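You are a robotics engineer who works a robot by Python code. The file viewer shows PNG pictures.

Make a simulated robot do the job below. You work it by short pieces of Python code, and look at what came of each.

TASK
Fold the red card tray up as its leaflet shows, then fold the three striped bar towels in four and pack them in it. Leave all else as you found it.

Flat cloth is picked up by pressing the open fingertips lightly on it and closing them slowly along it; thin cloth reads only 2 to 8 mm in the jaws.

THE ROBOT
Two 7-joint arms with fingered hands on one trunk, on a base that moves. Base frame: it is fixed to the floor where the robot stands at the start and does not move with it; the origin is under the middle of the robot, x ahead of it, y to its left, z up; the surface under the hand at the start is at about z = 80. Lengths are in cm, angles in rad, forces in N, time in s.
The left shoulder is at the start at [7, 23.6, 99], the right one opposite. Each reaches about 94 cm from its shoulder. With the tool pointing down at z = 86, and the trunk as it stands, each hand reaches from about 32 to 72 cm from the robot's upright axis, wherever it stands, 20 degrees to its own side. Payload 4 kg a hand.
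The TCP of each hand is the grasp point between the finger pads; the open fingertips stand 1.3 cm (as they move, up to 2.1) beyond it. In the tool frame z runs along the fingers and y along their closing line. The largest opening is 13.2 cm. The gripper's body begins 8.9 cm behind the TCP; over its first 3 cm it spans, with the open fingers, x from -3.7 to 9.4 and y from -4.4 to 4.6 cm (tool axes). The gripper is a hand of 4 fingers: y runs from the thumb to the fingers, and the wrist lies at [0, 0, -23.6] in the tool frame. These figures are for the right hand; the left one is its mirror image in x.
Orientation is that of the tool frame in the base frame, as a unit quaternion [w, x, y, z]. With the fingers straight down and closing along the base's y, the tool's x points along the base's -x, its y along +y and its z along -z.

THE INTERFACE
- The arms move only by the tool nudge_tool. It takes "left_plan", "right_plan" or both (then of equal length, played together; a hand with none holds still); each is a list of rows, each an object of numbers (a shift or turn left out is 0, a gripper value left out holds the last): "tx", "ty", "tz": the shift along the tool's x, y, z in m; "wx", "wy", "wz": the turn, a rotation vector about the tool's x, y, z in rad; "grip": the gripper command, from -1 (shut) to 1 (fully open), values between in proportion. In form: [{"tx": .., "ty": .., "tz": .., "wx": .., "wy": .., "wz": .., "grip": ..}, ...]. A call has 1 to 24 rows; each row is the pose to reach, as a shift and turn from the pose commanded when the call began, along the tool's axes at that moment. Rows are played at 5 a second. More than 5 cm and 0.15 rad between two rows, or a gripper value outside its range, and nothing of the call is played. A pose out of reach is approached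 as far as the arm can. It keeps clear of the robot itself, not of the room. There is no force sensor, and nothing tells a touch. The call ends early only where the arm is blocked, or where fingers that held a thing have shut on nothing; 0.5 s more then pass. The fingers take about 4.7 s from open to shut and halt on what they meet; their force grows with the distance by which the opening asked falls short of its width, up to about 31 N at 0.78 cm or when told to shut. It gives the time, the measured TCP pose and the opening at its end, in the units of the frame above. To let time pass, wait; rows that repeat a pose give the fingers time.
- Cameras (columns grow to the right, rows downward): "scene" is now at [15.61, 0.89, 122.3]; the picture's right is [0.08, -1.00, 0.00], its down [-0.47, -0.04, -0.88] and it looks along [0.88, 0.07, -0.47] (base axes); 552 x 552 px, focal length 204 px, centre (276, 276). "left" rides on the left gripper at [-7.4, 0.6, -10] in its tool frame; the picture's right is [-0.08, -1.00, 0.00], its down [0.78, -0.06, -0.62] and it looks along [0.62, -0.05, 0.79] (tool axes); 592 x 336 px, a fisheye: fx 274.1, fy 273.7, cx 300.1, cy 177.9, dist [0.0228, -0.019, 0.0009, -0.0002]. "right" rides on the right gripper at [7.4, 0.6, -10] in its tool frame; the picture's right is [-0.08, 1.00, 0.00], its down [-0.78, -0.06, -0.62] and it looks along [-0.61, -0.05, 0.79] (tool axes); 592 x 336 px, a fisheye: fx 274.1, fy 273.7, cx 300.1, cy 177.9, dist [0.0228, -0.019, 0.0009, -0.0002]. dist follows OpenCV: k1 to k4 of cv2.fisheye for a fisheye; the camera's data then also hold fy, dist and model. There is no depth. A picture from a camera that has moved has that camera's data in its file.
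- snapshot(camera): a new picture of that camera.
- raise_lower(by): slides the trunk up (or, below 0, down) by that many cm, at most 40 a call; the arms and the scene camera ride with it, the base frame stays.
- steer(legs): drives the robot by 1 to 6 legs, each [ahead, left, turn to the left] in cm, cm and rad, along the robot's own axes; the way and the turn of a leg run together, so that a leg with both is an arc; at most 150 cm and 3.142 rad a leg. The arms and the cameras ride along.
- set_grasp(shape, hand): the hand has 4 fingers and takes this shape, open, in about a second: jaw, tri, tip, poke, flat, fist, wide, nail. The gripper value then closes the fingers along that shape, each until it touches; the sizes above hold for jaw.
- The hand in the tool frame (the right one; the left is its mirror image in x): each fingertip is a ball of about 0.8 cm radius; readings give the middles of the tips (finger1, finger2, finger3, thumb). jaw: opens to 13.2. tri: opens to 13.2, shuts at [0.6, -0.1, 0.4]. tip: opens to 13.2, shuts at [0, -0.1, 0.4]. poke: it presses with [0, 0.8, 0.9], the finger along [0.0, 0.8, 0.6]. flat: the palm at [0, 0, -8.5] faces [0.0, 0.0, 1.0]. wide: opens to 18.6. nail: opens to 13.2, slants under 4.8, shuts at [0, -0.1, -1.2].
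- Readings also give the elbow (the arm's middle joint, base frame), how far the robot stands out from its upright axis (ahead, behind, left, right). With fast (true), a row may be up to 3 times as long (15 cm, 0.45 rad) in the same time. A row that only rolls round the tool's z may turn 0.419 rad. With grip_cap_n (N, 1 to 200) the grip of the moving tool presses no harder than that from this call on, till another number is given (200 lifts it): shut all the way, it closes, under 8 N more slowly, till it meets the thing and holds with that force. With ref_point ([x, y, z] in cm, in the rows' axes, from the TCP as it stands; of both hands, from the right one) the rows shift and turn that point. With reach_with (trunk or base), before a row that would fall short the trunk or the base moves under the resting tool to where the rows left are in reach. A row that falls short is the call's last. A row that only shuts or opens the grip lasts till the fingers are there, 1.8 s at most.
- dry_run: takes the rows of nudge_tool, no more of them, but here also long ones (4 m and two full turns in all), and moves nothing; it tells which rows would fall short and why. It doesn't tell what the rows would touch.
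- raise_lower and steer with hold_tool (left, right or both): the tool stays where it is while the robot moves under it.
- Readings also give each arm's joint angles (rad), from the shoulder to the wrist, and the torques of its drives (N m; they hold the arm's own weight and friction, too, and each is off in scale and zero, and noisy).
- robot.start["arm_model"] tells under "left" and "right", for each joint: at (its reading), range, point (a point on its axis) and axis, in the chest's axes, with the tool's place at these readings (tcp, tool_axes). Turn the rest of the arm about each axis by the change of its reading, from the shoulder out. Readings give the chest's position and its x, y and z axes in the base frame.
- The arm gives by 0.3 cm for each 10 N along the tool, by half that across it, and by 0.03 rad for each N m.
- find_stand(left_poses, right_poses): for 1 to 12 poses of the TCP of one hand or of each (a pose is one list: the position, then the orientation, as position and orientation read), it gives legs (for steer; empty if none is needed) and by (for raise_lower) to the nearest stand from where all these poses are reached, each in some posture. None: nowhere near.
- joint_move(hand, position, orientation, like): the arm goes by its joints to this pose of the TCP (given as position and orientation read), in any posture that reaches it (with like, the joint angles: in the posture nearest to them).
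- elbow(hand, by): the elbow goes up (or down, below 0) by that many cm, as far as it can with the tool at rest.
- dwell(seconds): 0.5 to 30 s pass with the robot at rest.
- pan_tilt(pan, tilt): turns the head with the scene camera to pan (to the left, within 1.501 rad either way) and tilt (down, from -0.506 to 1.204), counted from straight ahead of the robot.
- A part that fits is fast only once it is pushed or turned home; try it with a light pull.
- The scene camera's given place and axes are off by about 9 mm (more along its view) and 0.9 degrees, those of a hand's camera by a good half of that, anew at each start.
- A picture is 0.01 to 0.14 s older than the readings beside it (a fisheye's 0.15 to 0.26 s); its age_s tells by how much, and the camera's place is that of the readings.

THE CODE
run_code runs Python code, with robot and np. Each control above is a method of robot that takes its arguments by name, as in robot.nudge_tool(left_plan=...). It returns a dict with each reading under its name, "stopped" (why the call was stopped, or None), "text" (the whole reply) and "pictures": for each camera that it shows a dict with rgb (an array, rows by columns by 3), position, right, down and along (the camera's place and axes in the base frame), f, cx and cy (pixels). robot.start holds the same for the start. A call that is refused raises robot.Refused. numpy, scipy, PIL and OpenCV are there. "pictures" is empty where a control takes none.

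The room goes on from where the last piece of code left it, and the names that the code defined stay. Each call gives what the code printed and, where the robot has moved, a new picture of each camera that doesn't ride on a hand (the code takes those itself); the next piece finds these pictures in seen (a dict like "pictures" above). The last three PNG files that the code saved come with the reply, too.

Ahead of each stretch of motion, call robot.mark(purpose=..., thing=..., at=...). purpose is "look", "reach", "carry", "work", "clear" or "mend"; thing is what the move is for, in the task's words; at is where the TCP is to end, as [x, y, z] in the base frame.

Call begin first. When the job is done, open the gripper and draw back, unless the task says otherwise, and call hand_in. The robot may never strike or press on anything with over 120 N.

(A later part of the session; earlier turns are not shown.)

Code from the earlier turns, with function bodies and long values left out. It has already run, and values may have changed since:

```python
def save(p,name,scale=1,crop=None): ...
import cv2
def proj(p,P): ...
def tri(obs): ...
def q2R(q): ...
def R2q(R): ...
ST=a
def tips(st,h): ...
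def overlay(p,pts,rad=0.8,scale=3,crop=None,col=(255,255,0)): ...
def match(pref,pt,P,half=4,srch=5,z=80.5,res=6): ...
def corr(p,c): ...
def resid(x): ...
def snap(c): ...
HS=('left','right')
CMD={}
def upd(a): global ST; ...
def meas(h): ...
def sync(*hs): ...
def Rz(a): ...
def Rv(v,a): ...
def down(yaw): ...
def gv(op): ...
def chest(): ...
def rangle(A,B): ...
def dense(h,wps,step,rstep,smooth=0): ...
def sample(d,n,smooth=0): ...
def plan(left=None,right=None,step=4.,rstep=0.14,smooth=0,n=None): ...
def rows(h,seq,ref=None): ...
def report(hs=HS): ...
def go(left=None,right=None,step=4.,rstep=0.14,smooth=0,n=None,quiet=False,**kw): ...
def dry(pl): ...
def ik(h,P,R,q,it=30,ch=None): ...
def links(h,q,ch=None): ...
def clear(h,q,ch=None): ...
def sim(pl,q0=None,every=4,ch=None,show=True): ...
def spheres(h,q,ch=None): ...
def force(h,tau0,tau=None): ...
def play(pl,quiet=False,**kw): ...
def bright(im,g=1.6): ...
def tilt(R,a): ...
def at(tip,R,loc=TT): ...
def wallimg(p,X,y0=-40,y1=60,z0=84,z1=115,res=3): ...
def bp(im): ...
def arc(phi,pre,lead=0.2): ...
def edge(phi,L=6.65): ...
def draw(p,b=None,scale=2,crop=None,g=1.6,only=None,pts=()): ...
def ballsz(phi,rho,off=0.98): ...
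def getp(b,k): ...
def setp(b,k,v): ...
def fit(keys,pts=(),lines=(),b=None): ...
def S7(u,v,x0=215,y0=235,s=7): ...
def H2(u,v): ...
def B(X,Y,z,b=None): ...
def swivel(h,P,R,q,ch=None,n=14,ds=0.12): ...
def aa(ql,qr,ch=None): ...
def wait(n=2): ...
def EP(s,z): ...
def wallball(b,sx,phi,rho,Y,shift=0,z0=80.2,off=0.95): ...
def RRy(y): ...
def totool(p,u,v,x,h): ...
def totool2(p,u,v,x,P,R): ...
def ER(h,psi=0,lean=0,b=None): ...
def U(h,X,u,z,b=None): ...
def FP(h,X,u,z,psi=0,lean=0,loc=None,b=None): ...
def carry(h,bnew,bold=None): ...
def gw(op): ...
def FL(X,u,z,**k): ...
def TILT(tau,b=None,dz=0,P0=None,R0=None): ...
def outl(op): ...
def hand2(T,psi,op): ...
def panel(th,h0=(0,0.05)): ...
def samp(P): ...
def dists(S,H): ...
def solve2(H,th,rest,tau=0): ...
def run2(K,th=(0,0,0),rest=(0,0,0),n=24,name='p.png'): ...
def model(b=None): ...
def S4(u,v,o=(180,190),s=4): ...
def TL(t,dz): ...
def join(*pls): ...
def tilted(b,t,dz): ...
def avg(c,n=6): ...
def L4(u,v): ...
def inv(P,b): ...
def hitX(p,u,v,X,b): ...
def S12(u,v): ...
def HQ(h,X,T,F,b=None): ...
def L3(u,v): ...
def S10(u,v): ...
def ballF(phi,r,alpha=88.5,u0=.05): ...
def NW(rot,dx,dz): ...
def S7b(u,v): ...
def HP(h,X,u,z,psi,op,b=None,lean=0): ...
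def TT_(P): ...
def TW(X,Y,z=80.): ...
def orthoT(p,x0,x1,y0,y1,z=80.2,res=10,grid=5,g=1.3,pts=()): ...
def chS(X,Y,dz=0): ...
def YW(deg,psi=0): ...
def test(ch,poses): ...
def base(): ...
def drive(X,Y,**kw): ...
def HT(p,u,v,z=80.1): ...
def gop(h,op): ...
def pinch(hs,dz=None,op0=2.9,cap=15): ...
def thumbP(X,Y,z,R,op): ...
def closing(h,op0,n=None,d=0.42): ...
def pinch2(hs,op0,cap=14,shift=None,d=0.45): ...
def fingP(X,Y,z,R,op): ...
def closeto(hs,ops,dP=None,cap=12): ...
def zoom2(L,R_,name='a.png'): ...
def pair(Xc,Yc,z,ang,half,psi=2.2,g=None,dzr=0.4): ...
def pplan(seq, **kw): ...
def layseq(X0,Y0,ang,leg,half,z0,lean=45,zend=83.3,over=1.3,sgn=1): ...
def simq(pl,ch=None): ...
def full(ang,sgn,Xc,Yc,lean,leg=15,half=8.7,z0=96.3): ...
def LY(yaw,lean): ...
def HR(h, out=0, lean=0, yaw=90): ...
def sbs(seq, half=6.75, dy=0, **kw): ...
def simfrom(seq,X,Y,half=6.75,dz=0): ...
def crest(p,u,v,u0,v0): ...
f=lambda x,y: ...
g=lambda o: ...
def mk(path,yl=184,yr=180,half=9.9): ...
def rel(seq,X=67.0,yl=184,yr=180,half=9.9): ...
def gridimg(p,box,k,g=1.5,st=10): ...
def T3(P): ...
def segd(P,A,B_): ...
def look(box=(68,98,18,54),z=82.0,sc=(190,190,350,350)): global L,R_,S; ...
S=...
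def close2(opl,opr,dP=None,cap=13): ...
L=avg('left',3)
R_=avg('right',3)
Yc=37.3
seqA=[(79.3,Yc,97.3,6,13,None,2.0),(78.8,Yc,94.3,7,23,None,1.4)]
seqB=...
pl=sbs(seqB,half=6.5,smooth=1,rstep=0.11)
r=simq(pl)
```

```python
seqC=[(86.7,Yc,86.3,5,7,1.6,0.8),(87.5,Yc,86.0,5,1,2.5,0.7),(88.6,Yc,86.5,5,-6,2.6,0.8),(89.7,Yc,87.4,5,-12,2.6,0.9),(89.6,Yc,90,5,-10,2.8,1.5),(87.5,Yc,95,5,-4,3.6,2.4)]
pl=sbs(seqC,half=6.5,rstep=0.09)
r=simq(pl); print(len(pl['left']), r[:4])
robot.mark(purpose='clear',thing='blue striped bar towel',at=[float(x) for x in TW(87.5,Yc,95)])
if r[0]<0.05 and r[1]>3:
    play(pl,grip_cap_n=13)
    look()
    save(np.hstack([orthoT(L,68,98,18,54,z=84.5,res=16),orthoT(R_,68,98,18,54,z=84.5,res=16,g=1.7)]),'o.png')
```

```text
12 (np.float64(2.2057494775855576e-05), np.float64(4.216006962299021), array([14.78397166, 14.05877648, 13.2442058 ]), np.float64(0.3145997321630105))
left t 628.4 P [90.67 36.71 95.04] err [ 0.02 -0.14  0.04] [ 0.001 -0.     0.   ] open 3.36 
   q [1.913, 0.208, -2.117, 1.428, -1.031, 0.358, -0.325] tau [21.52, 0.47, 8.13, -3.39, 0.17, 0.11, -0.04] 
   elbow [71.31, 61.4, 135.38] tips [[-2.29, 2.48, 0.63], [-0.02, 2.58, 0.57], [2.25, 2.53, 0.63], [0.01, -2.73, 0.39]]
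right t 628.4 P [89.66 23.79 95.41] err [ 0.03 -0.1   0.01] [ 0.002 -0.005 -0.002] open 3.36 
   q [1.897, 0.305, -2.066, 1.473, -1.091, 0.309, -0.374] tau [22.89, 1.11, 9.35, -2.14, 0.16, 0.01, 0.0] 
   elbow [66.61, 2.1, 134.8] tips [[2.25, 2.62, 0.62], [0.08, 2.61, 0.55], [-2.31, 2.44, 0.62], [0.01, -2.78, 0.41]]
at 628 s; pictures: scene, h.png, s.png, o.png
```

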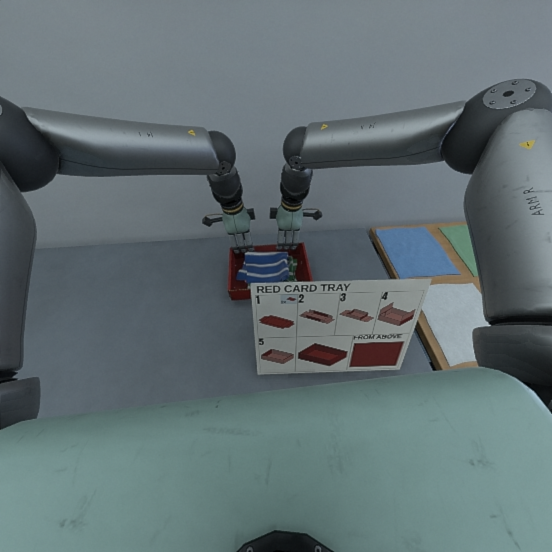

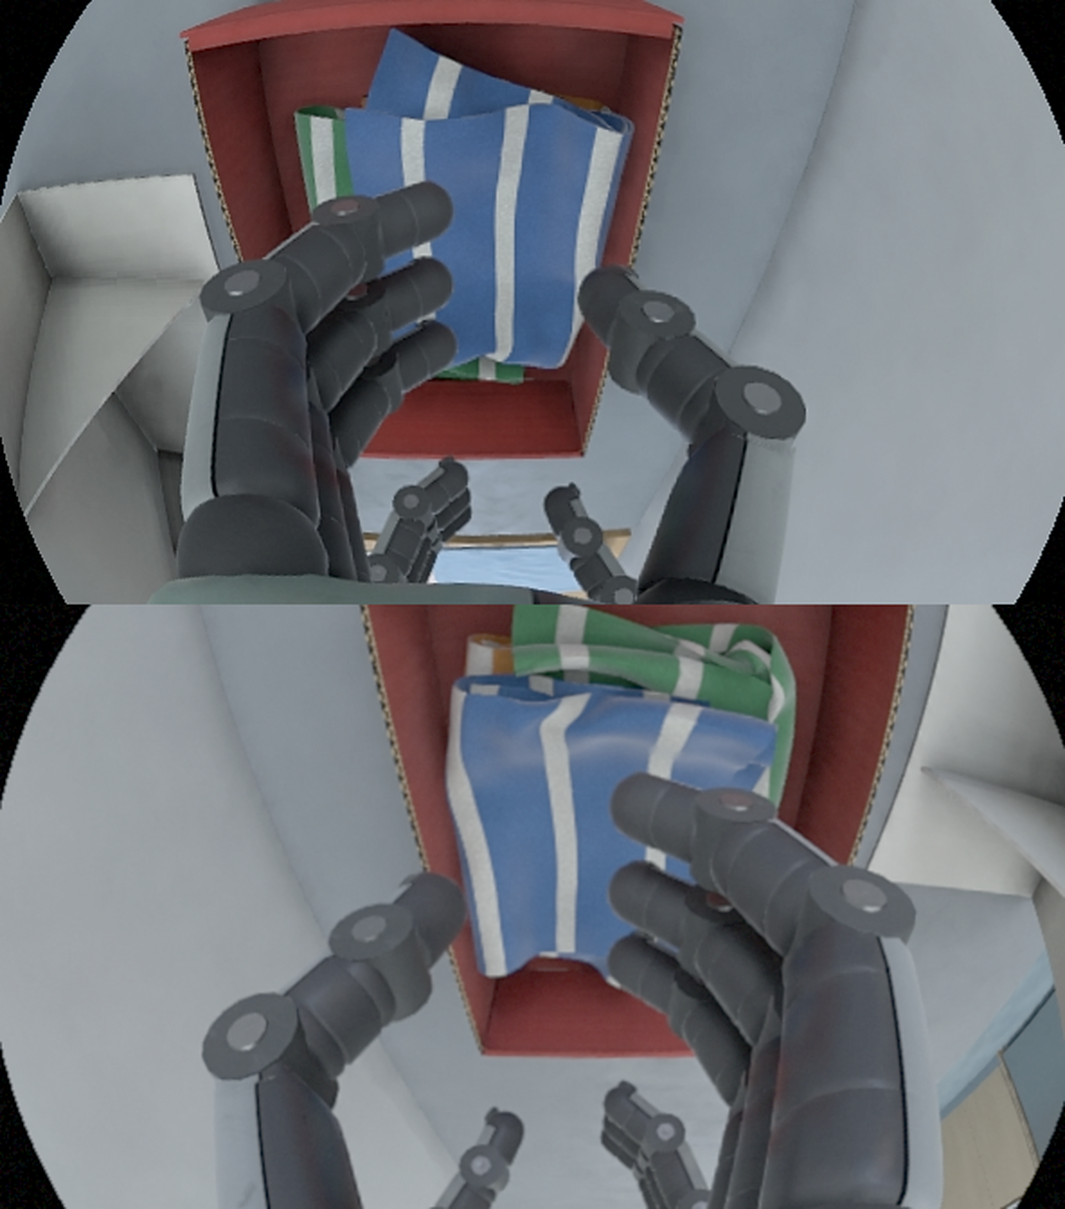

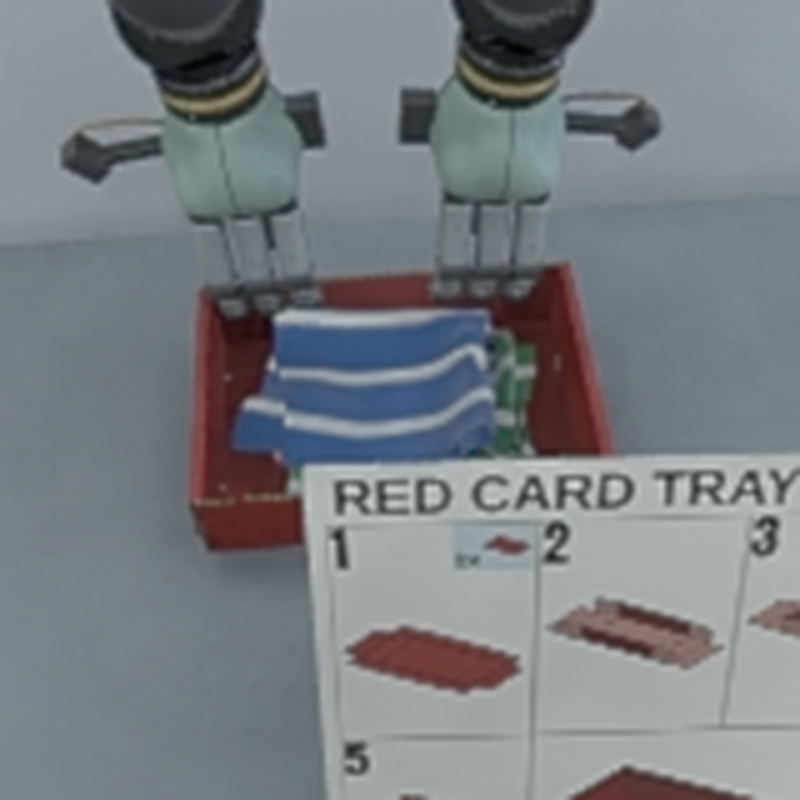

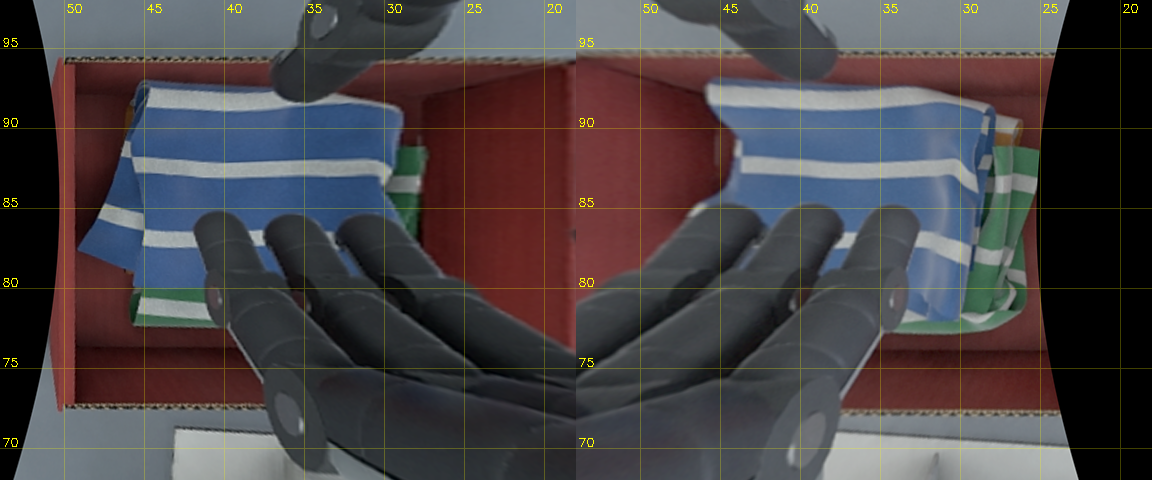

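```python
save(np.hstack([gridimg(L,(160,0,380,230),4),gridimg(R_,(230,0,450,230),4,1.8)]),'a.png')
save(gridimg(S,(222,235,322,305),12,1.4,st=5),'b.png')
```

```text
at 628 s; pictures: a.png, b.png
```

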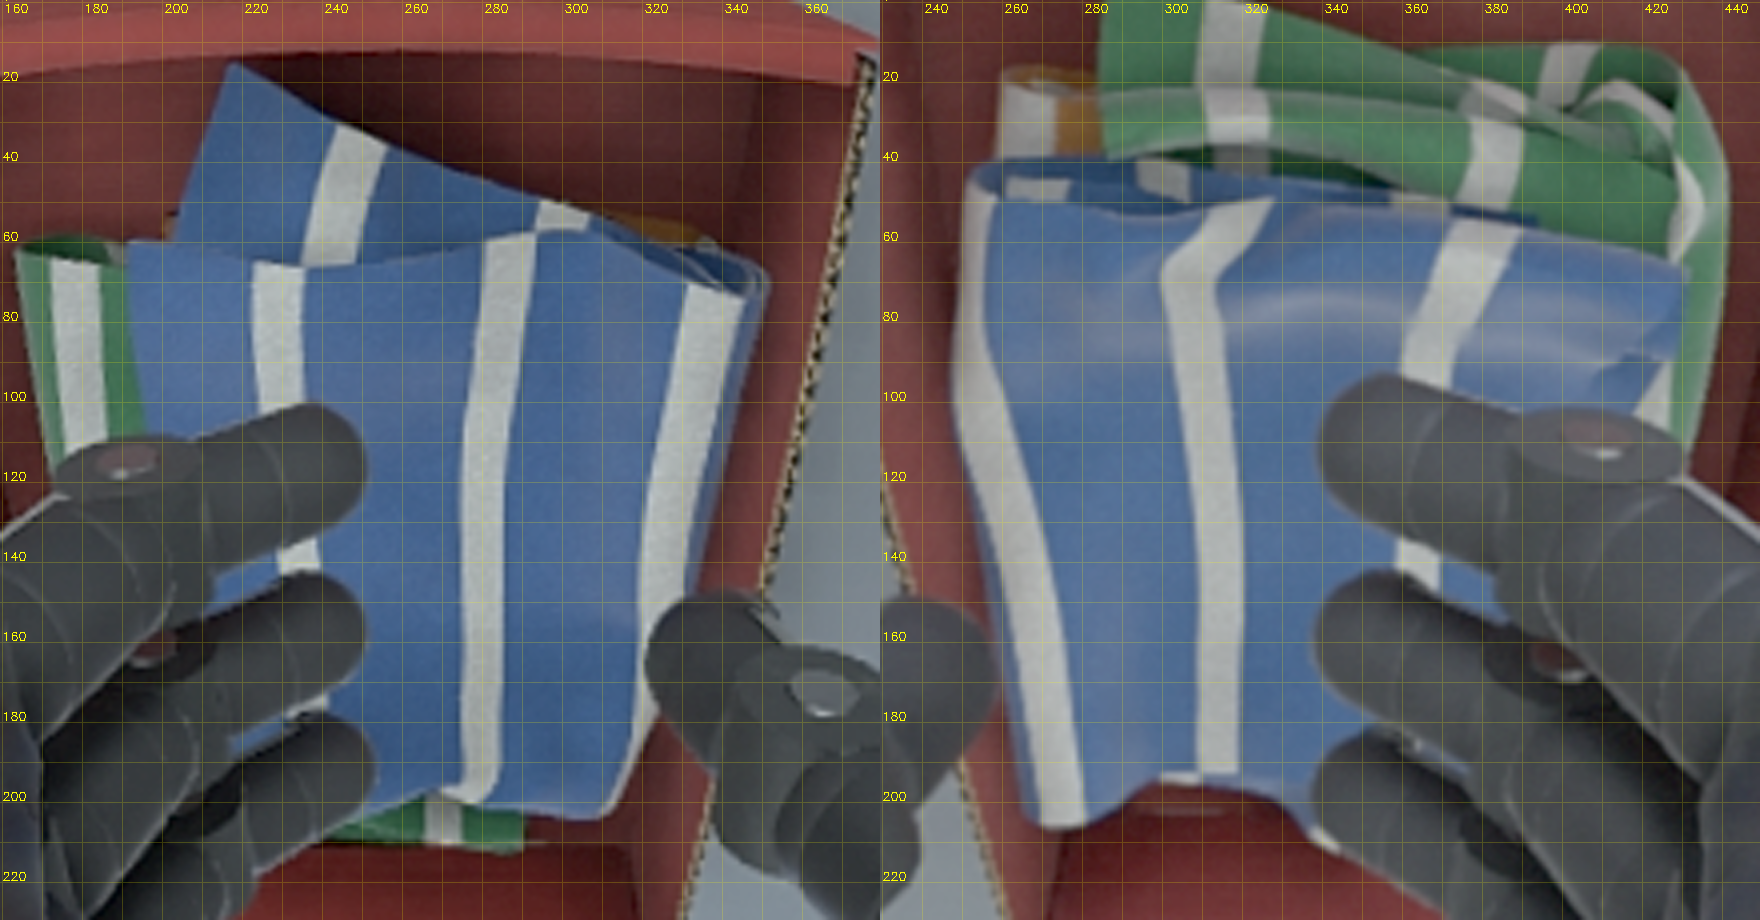

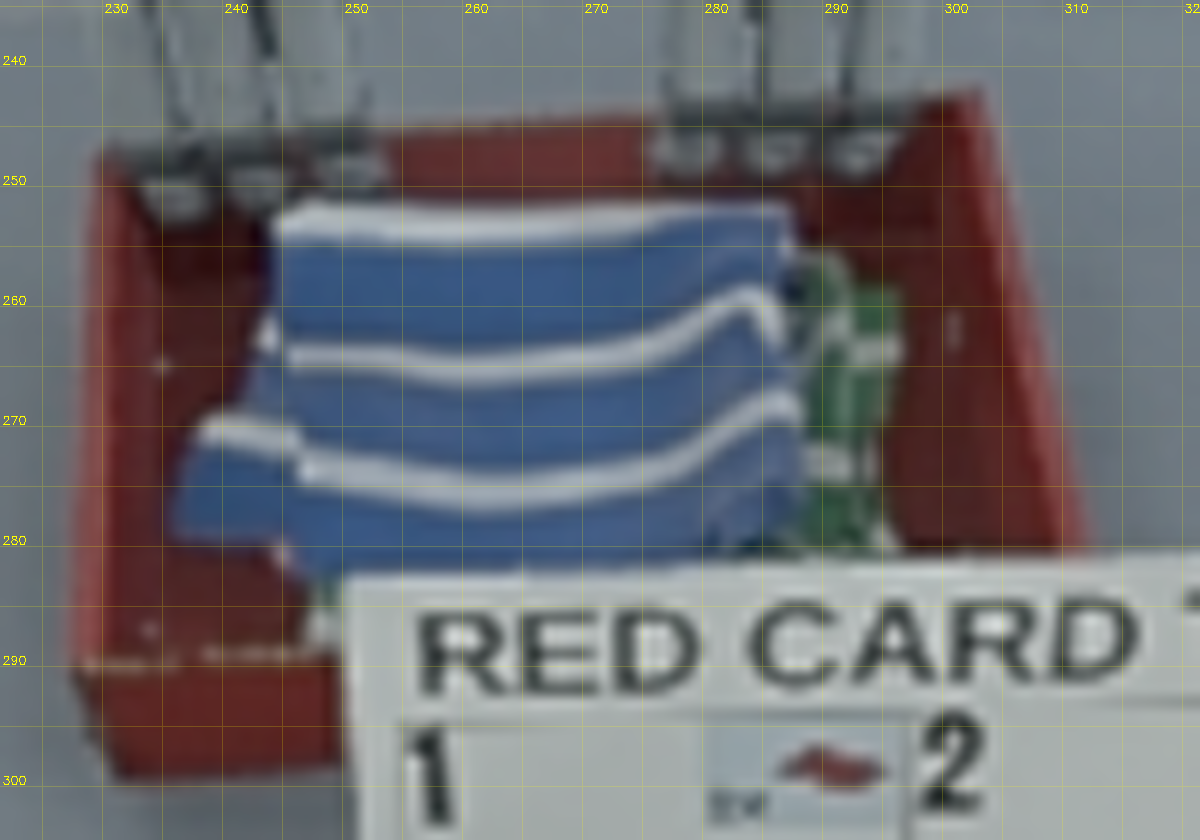

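```python
for nm,obs in [('crease stripe left end',[(L,338,71),(R_,275,206)]),
               ('2nd stripe left end',[(L,287,58),(R_,314,193)]),
               ('2nd stripe hump right',[(R_,306,67),(S,283.5,259.3),(L,273,199.5)]),
               ('2nd stripe hump right RS',[(R_,306,67),(S,283.5,259.3)]),
               ('3rd stripe hump right',[(R_,370,78),(S,286,268)]),
               ('crease right corner',[(R_,253,52),(S,286.8,252),(L,309,203)]),
               ('loose corner',[(L,218,15),(S,235.5,279.3)]),
               ('far-left rim corner',[(L,376,13),(S,230.2,247)])]:
    P,e=tri(obs); print(nm,T3(P),e)
```

```text
crease stripe left end [91.8 45.  85.1] [[1.7, 0.3], [1.2, -0.2]]
2nd stripe left end [87.8 45.2 83. ] [[0.5, 0.0], [0.4, -0.0]]
2nd stripe hump right [87.2 30.2 85. ] [[5.0, 1.5], [0.3, 0.2], [3.8, 0.2]]
2nd stripe hump right RS [87.6 30.2 84.6] [[-0.2, 0.3], [0.1, 0.0]]
3rd stripe hump right [82.8 30.3 85.8] [[2.9, -5.0], [-1.0, -0.6]]
crease right corner [91.2 28.6 84.4] [[2.5, -1.6], [-0.4, 0.2], [2.1, 1.4]]
loose corner [81.9 48.8 82. ] [[-0.2, -0.6], [0.1, -0.1]]
far-left rim corner [93.1 50.3 87.5] [[0.7, 1.6], [-0.2, 0.2]]
at 628 s; pictures: none, as the robot has not moved
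```

```python
pl=plan(left=[(TW(84,47.5,101),HR('left',5,-3),gop('left',8),3.2),(TW(79,54,108),HR('left',6,-2),1.0,3.0)],
        right=[(TW(84,27,101.4),HR('right',5,-3),gop('right',8),3.2),(TW(79,20,108.4),HR('right',6,-2),gop('right',13.5),3.0)],smooth=1)
r=simq(pl); print(len(pl['left']), r[:4],r[4]); dry(pl)
```

```text
18 (np.float64(3.5939966896723705e-07), np.float64(6.421363153526102), array([15.93484039, 17.76989431, 22.85555748]), np.float64(0.16968684339153706)) {'left': array([ 2.22380195,  0.58031634, -2.05686449,  1.83675818, -1.20765643,  0.49395006, -0.33831555]), 'right': array([ 2.20314582,  0.67242721, -2.0116307 ,  1.84423743, -1.29639316,  0.47010155, -0.4130352 ])}
every row is in reach
left fingertips at the last pose, as now bent (base frame): [[80.7, 49.9, 107.1], [80.4, 47.7, 107.3], [80.2, 45.4, 107.5], [85.6, 47.3, 107.7]]
right fingertips at the last pose, as now bent (base frame): [[77.5, 11.6, 107.5], [77.7, 13.9, 107.7], [78.0, 16.2, 108.0], [83.1, 13.5, 108.1]]
at 628 s; pictures: scene
```

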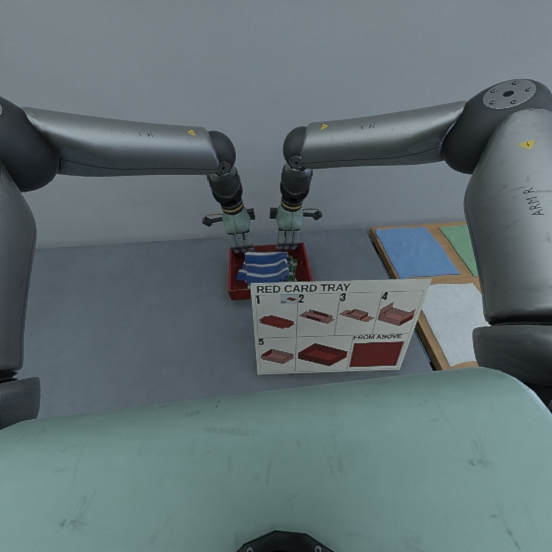

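```python
robot.mark(purpose='clear',thing='red card tray with the towels',at=[float(x) for x in TW(79,37,108)])
play(pl,grip_cap_n=13)
S=avg('scene',6); L=avg('left',4); R_=avg('right',4)
save(np.vstack([bright(L,1.5),bright(R_,1.8)]),'h.png',2.0)
save(bright(S,1.3),'s.png',2.4)
```

```text
left t 632.5 P [ 82.94  47.5  107.96] err [-0.03 -0.18 -0.04] [ 0.001 -0.003 -0.001] open 10.13 
   q [2.229, 0.579, -2.053, 1.847, -1.208, 0.492, -0.328] tau [16.52, -1.54, 8.51, -4.22, 0.18, 0.14, -0.08] 
   elbow [64.19, 74.09, 142.79] tips [[-2.29, 6.2, 0.64], [-0.01, 6.23, 0.41], [2.28, 6.23, 0.55], [-0.04, -6.27, 0.33]]
right t 632.5 P [ 80.28  13.64 108.34] err [-0.04 -0.14 -0.06] [ 0.007 -0.007  0.001] open 10.19 
   q [2.234, 0.679, -2.047, 1.866, -1.262, 0.476, -0.4] tau [17.8, -2.44, 9.63, -3.01, 0.17, 0.07, 0.04] 
   elbow [56.71, -9.09, 141.9] tips [[2.39, 6.23, 0.59], [0.04, 6.23, 0.65], [-2.29, 6.06, 0.54], [0.06, -6.16, 0.42]]
at 633 s; pictures: scene, h.png, s.png
```

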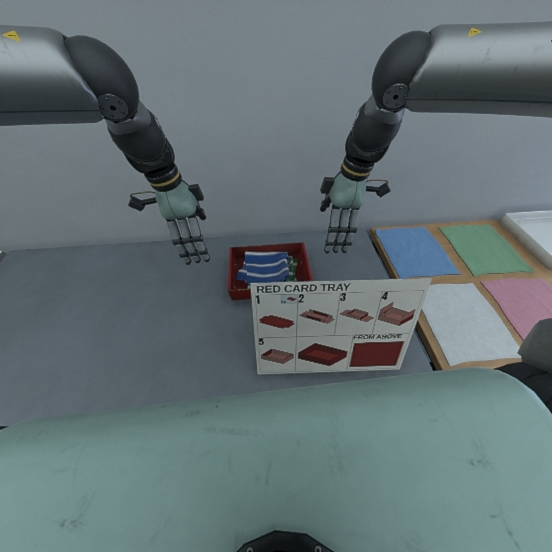

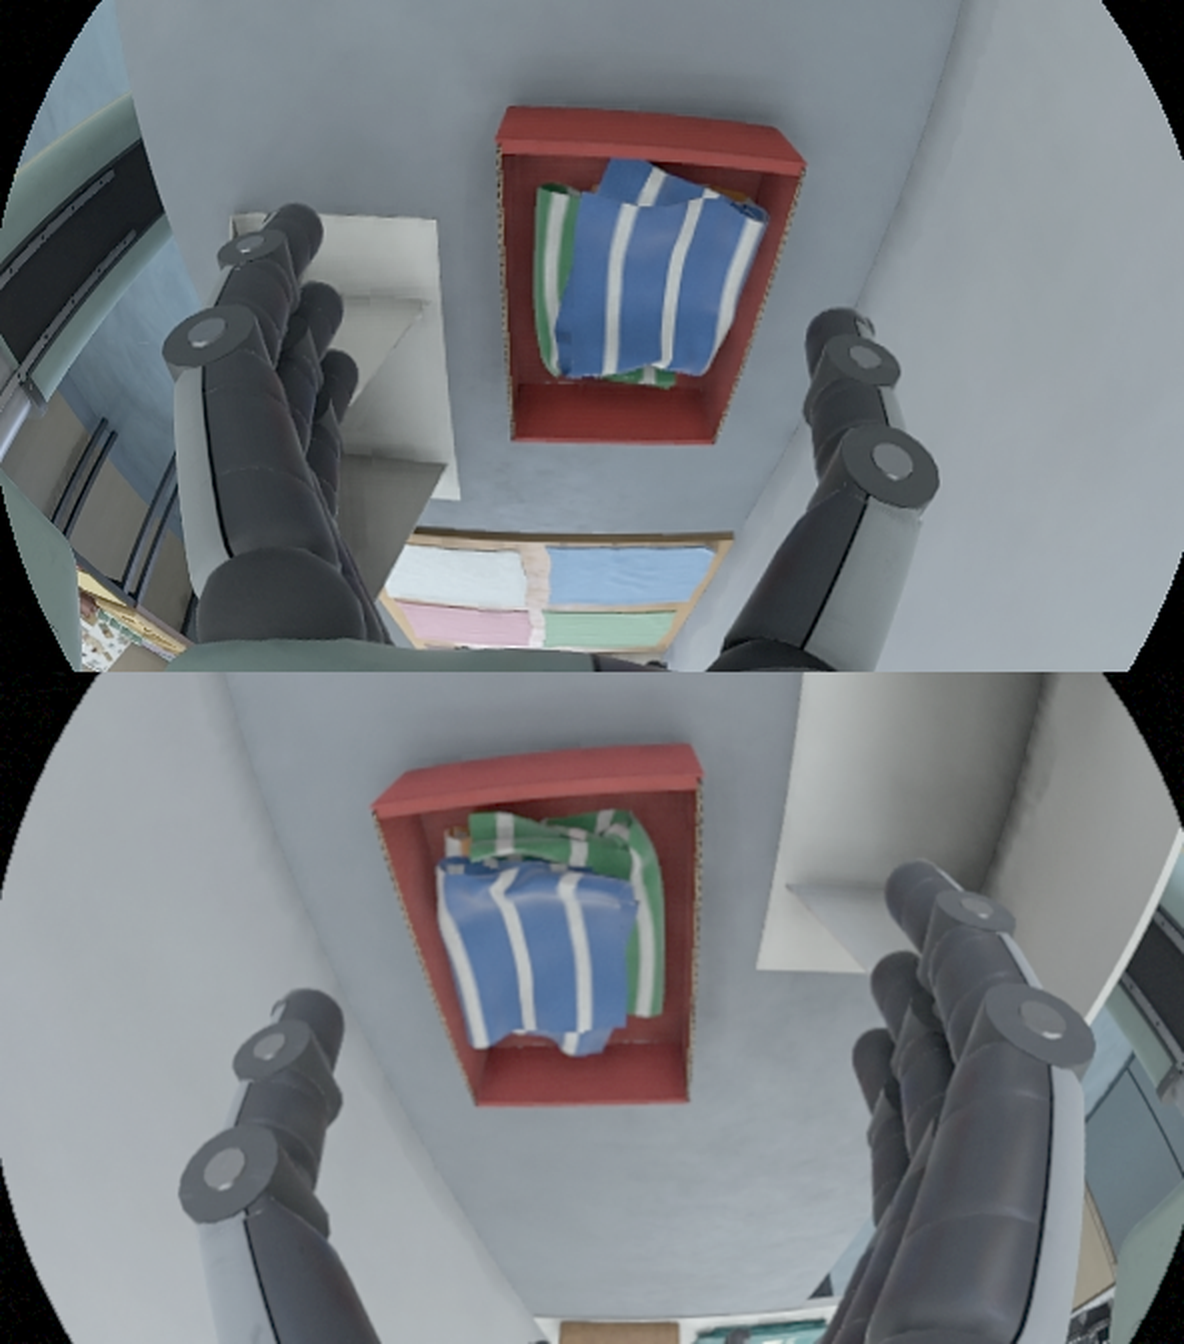

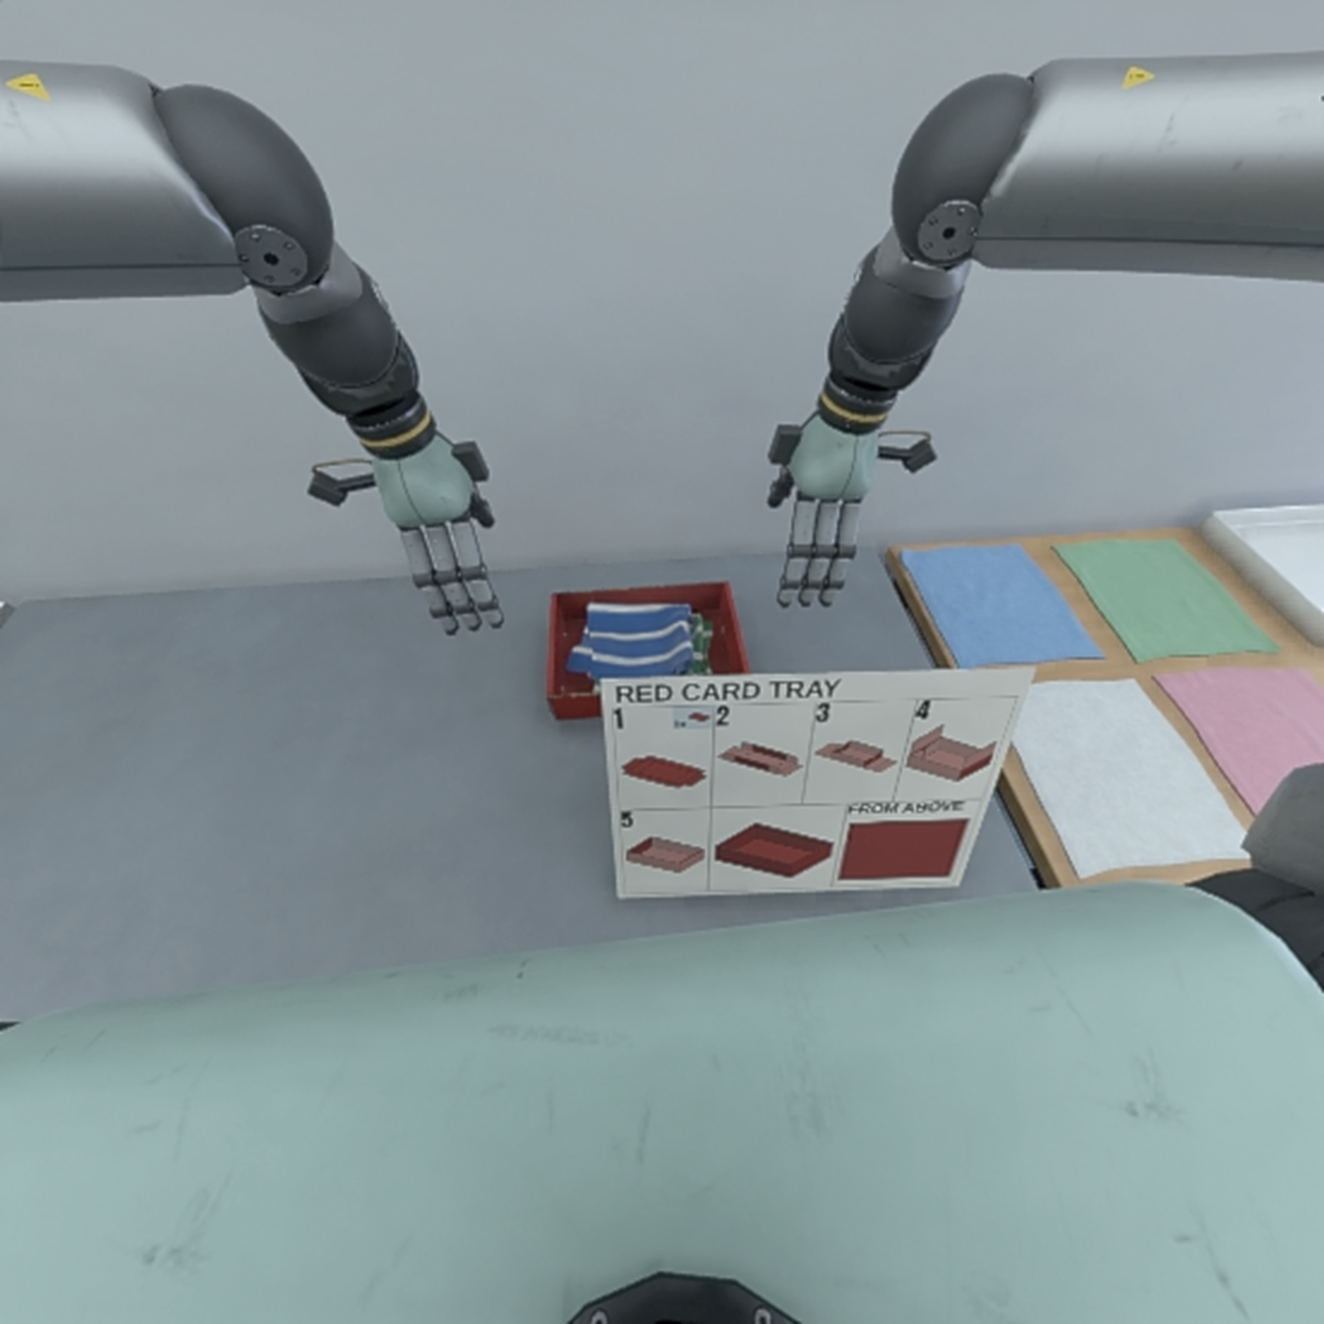

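```python
L=avg('left',8); R_=avg('right',8)
a=cv2.resize(bright(L,2.0)[40:230,235:415],None,fx=5,fy=5,interpolation=cv2.INTER_CUBIC)
b=cv2.resize(bright(R_,2.2)[30:220,180:360],None,fx=5,fy=5,interpolation=cv2.INTER_CUBIC)
save(np.hstack([a,b]),'a.png')
save(np.hstack([orthoT(L,70,98,18,54,z=87.2,res=20,g=1.7),orthoT(R_,70,98,18,54,z=87.2,res=20,g=2.0)]),'o.png')
```

```text
at 633 s; pictures: a.png, o.png
```

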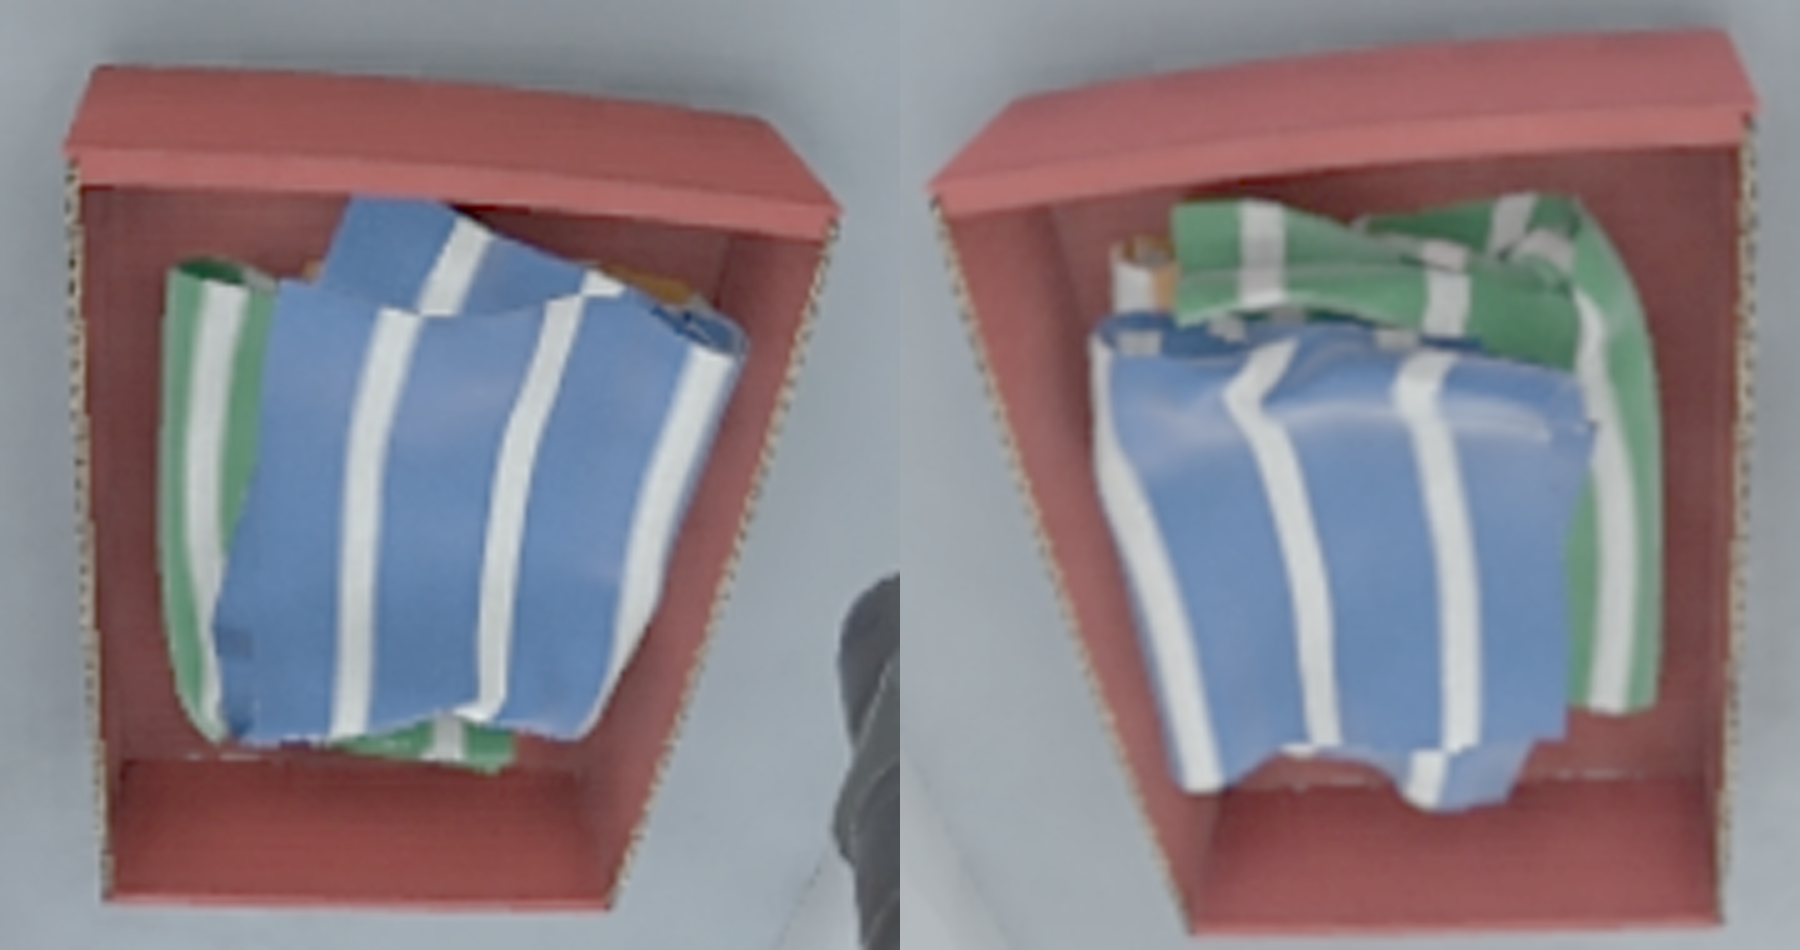

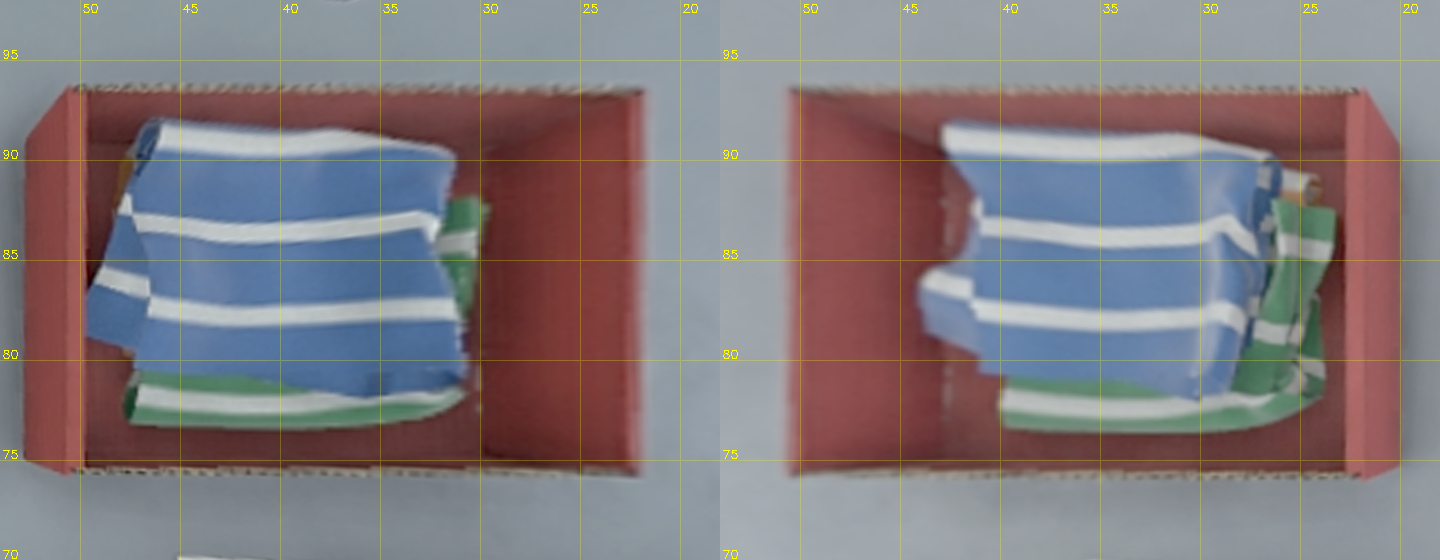

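Request:
hand_in()

```text
Handed in.
```

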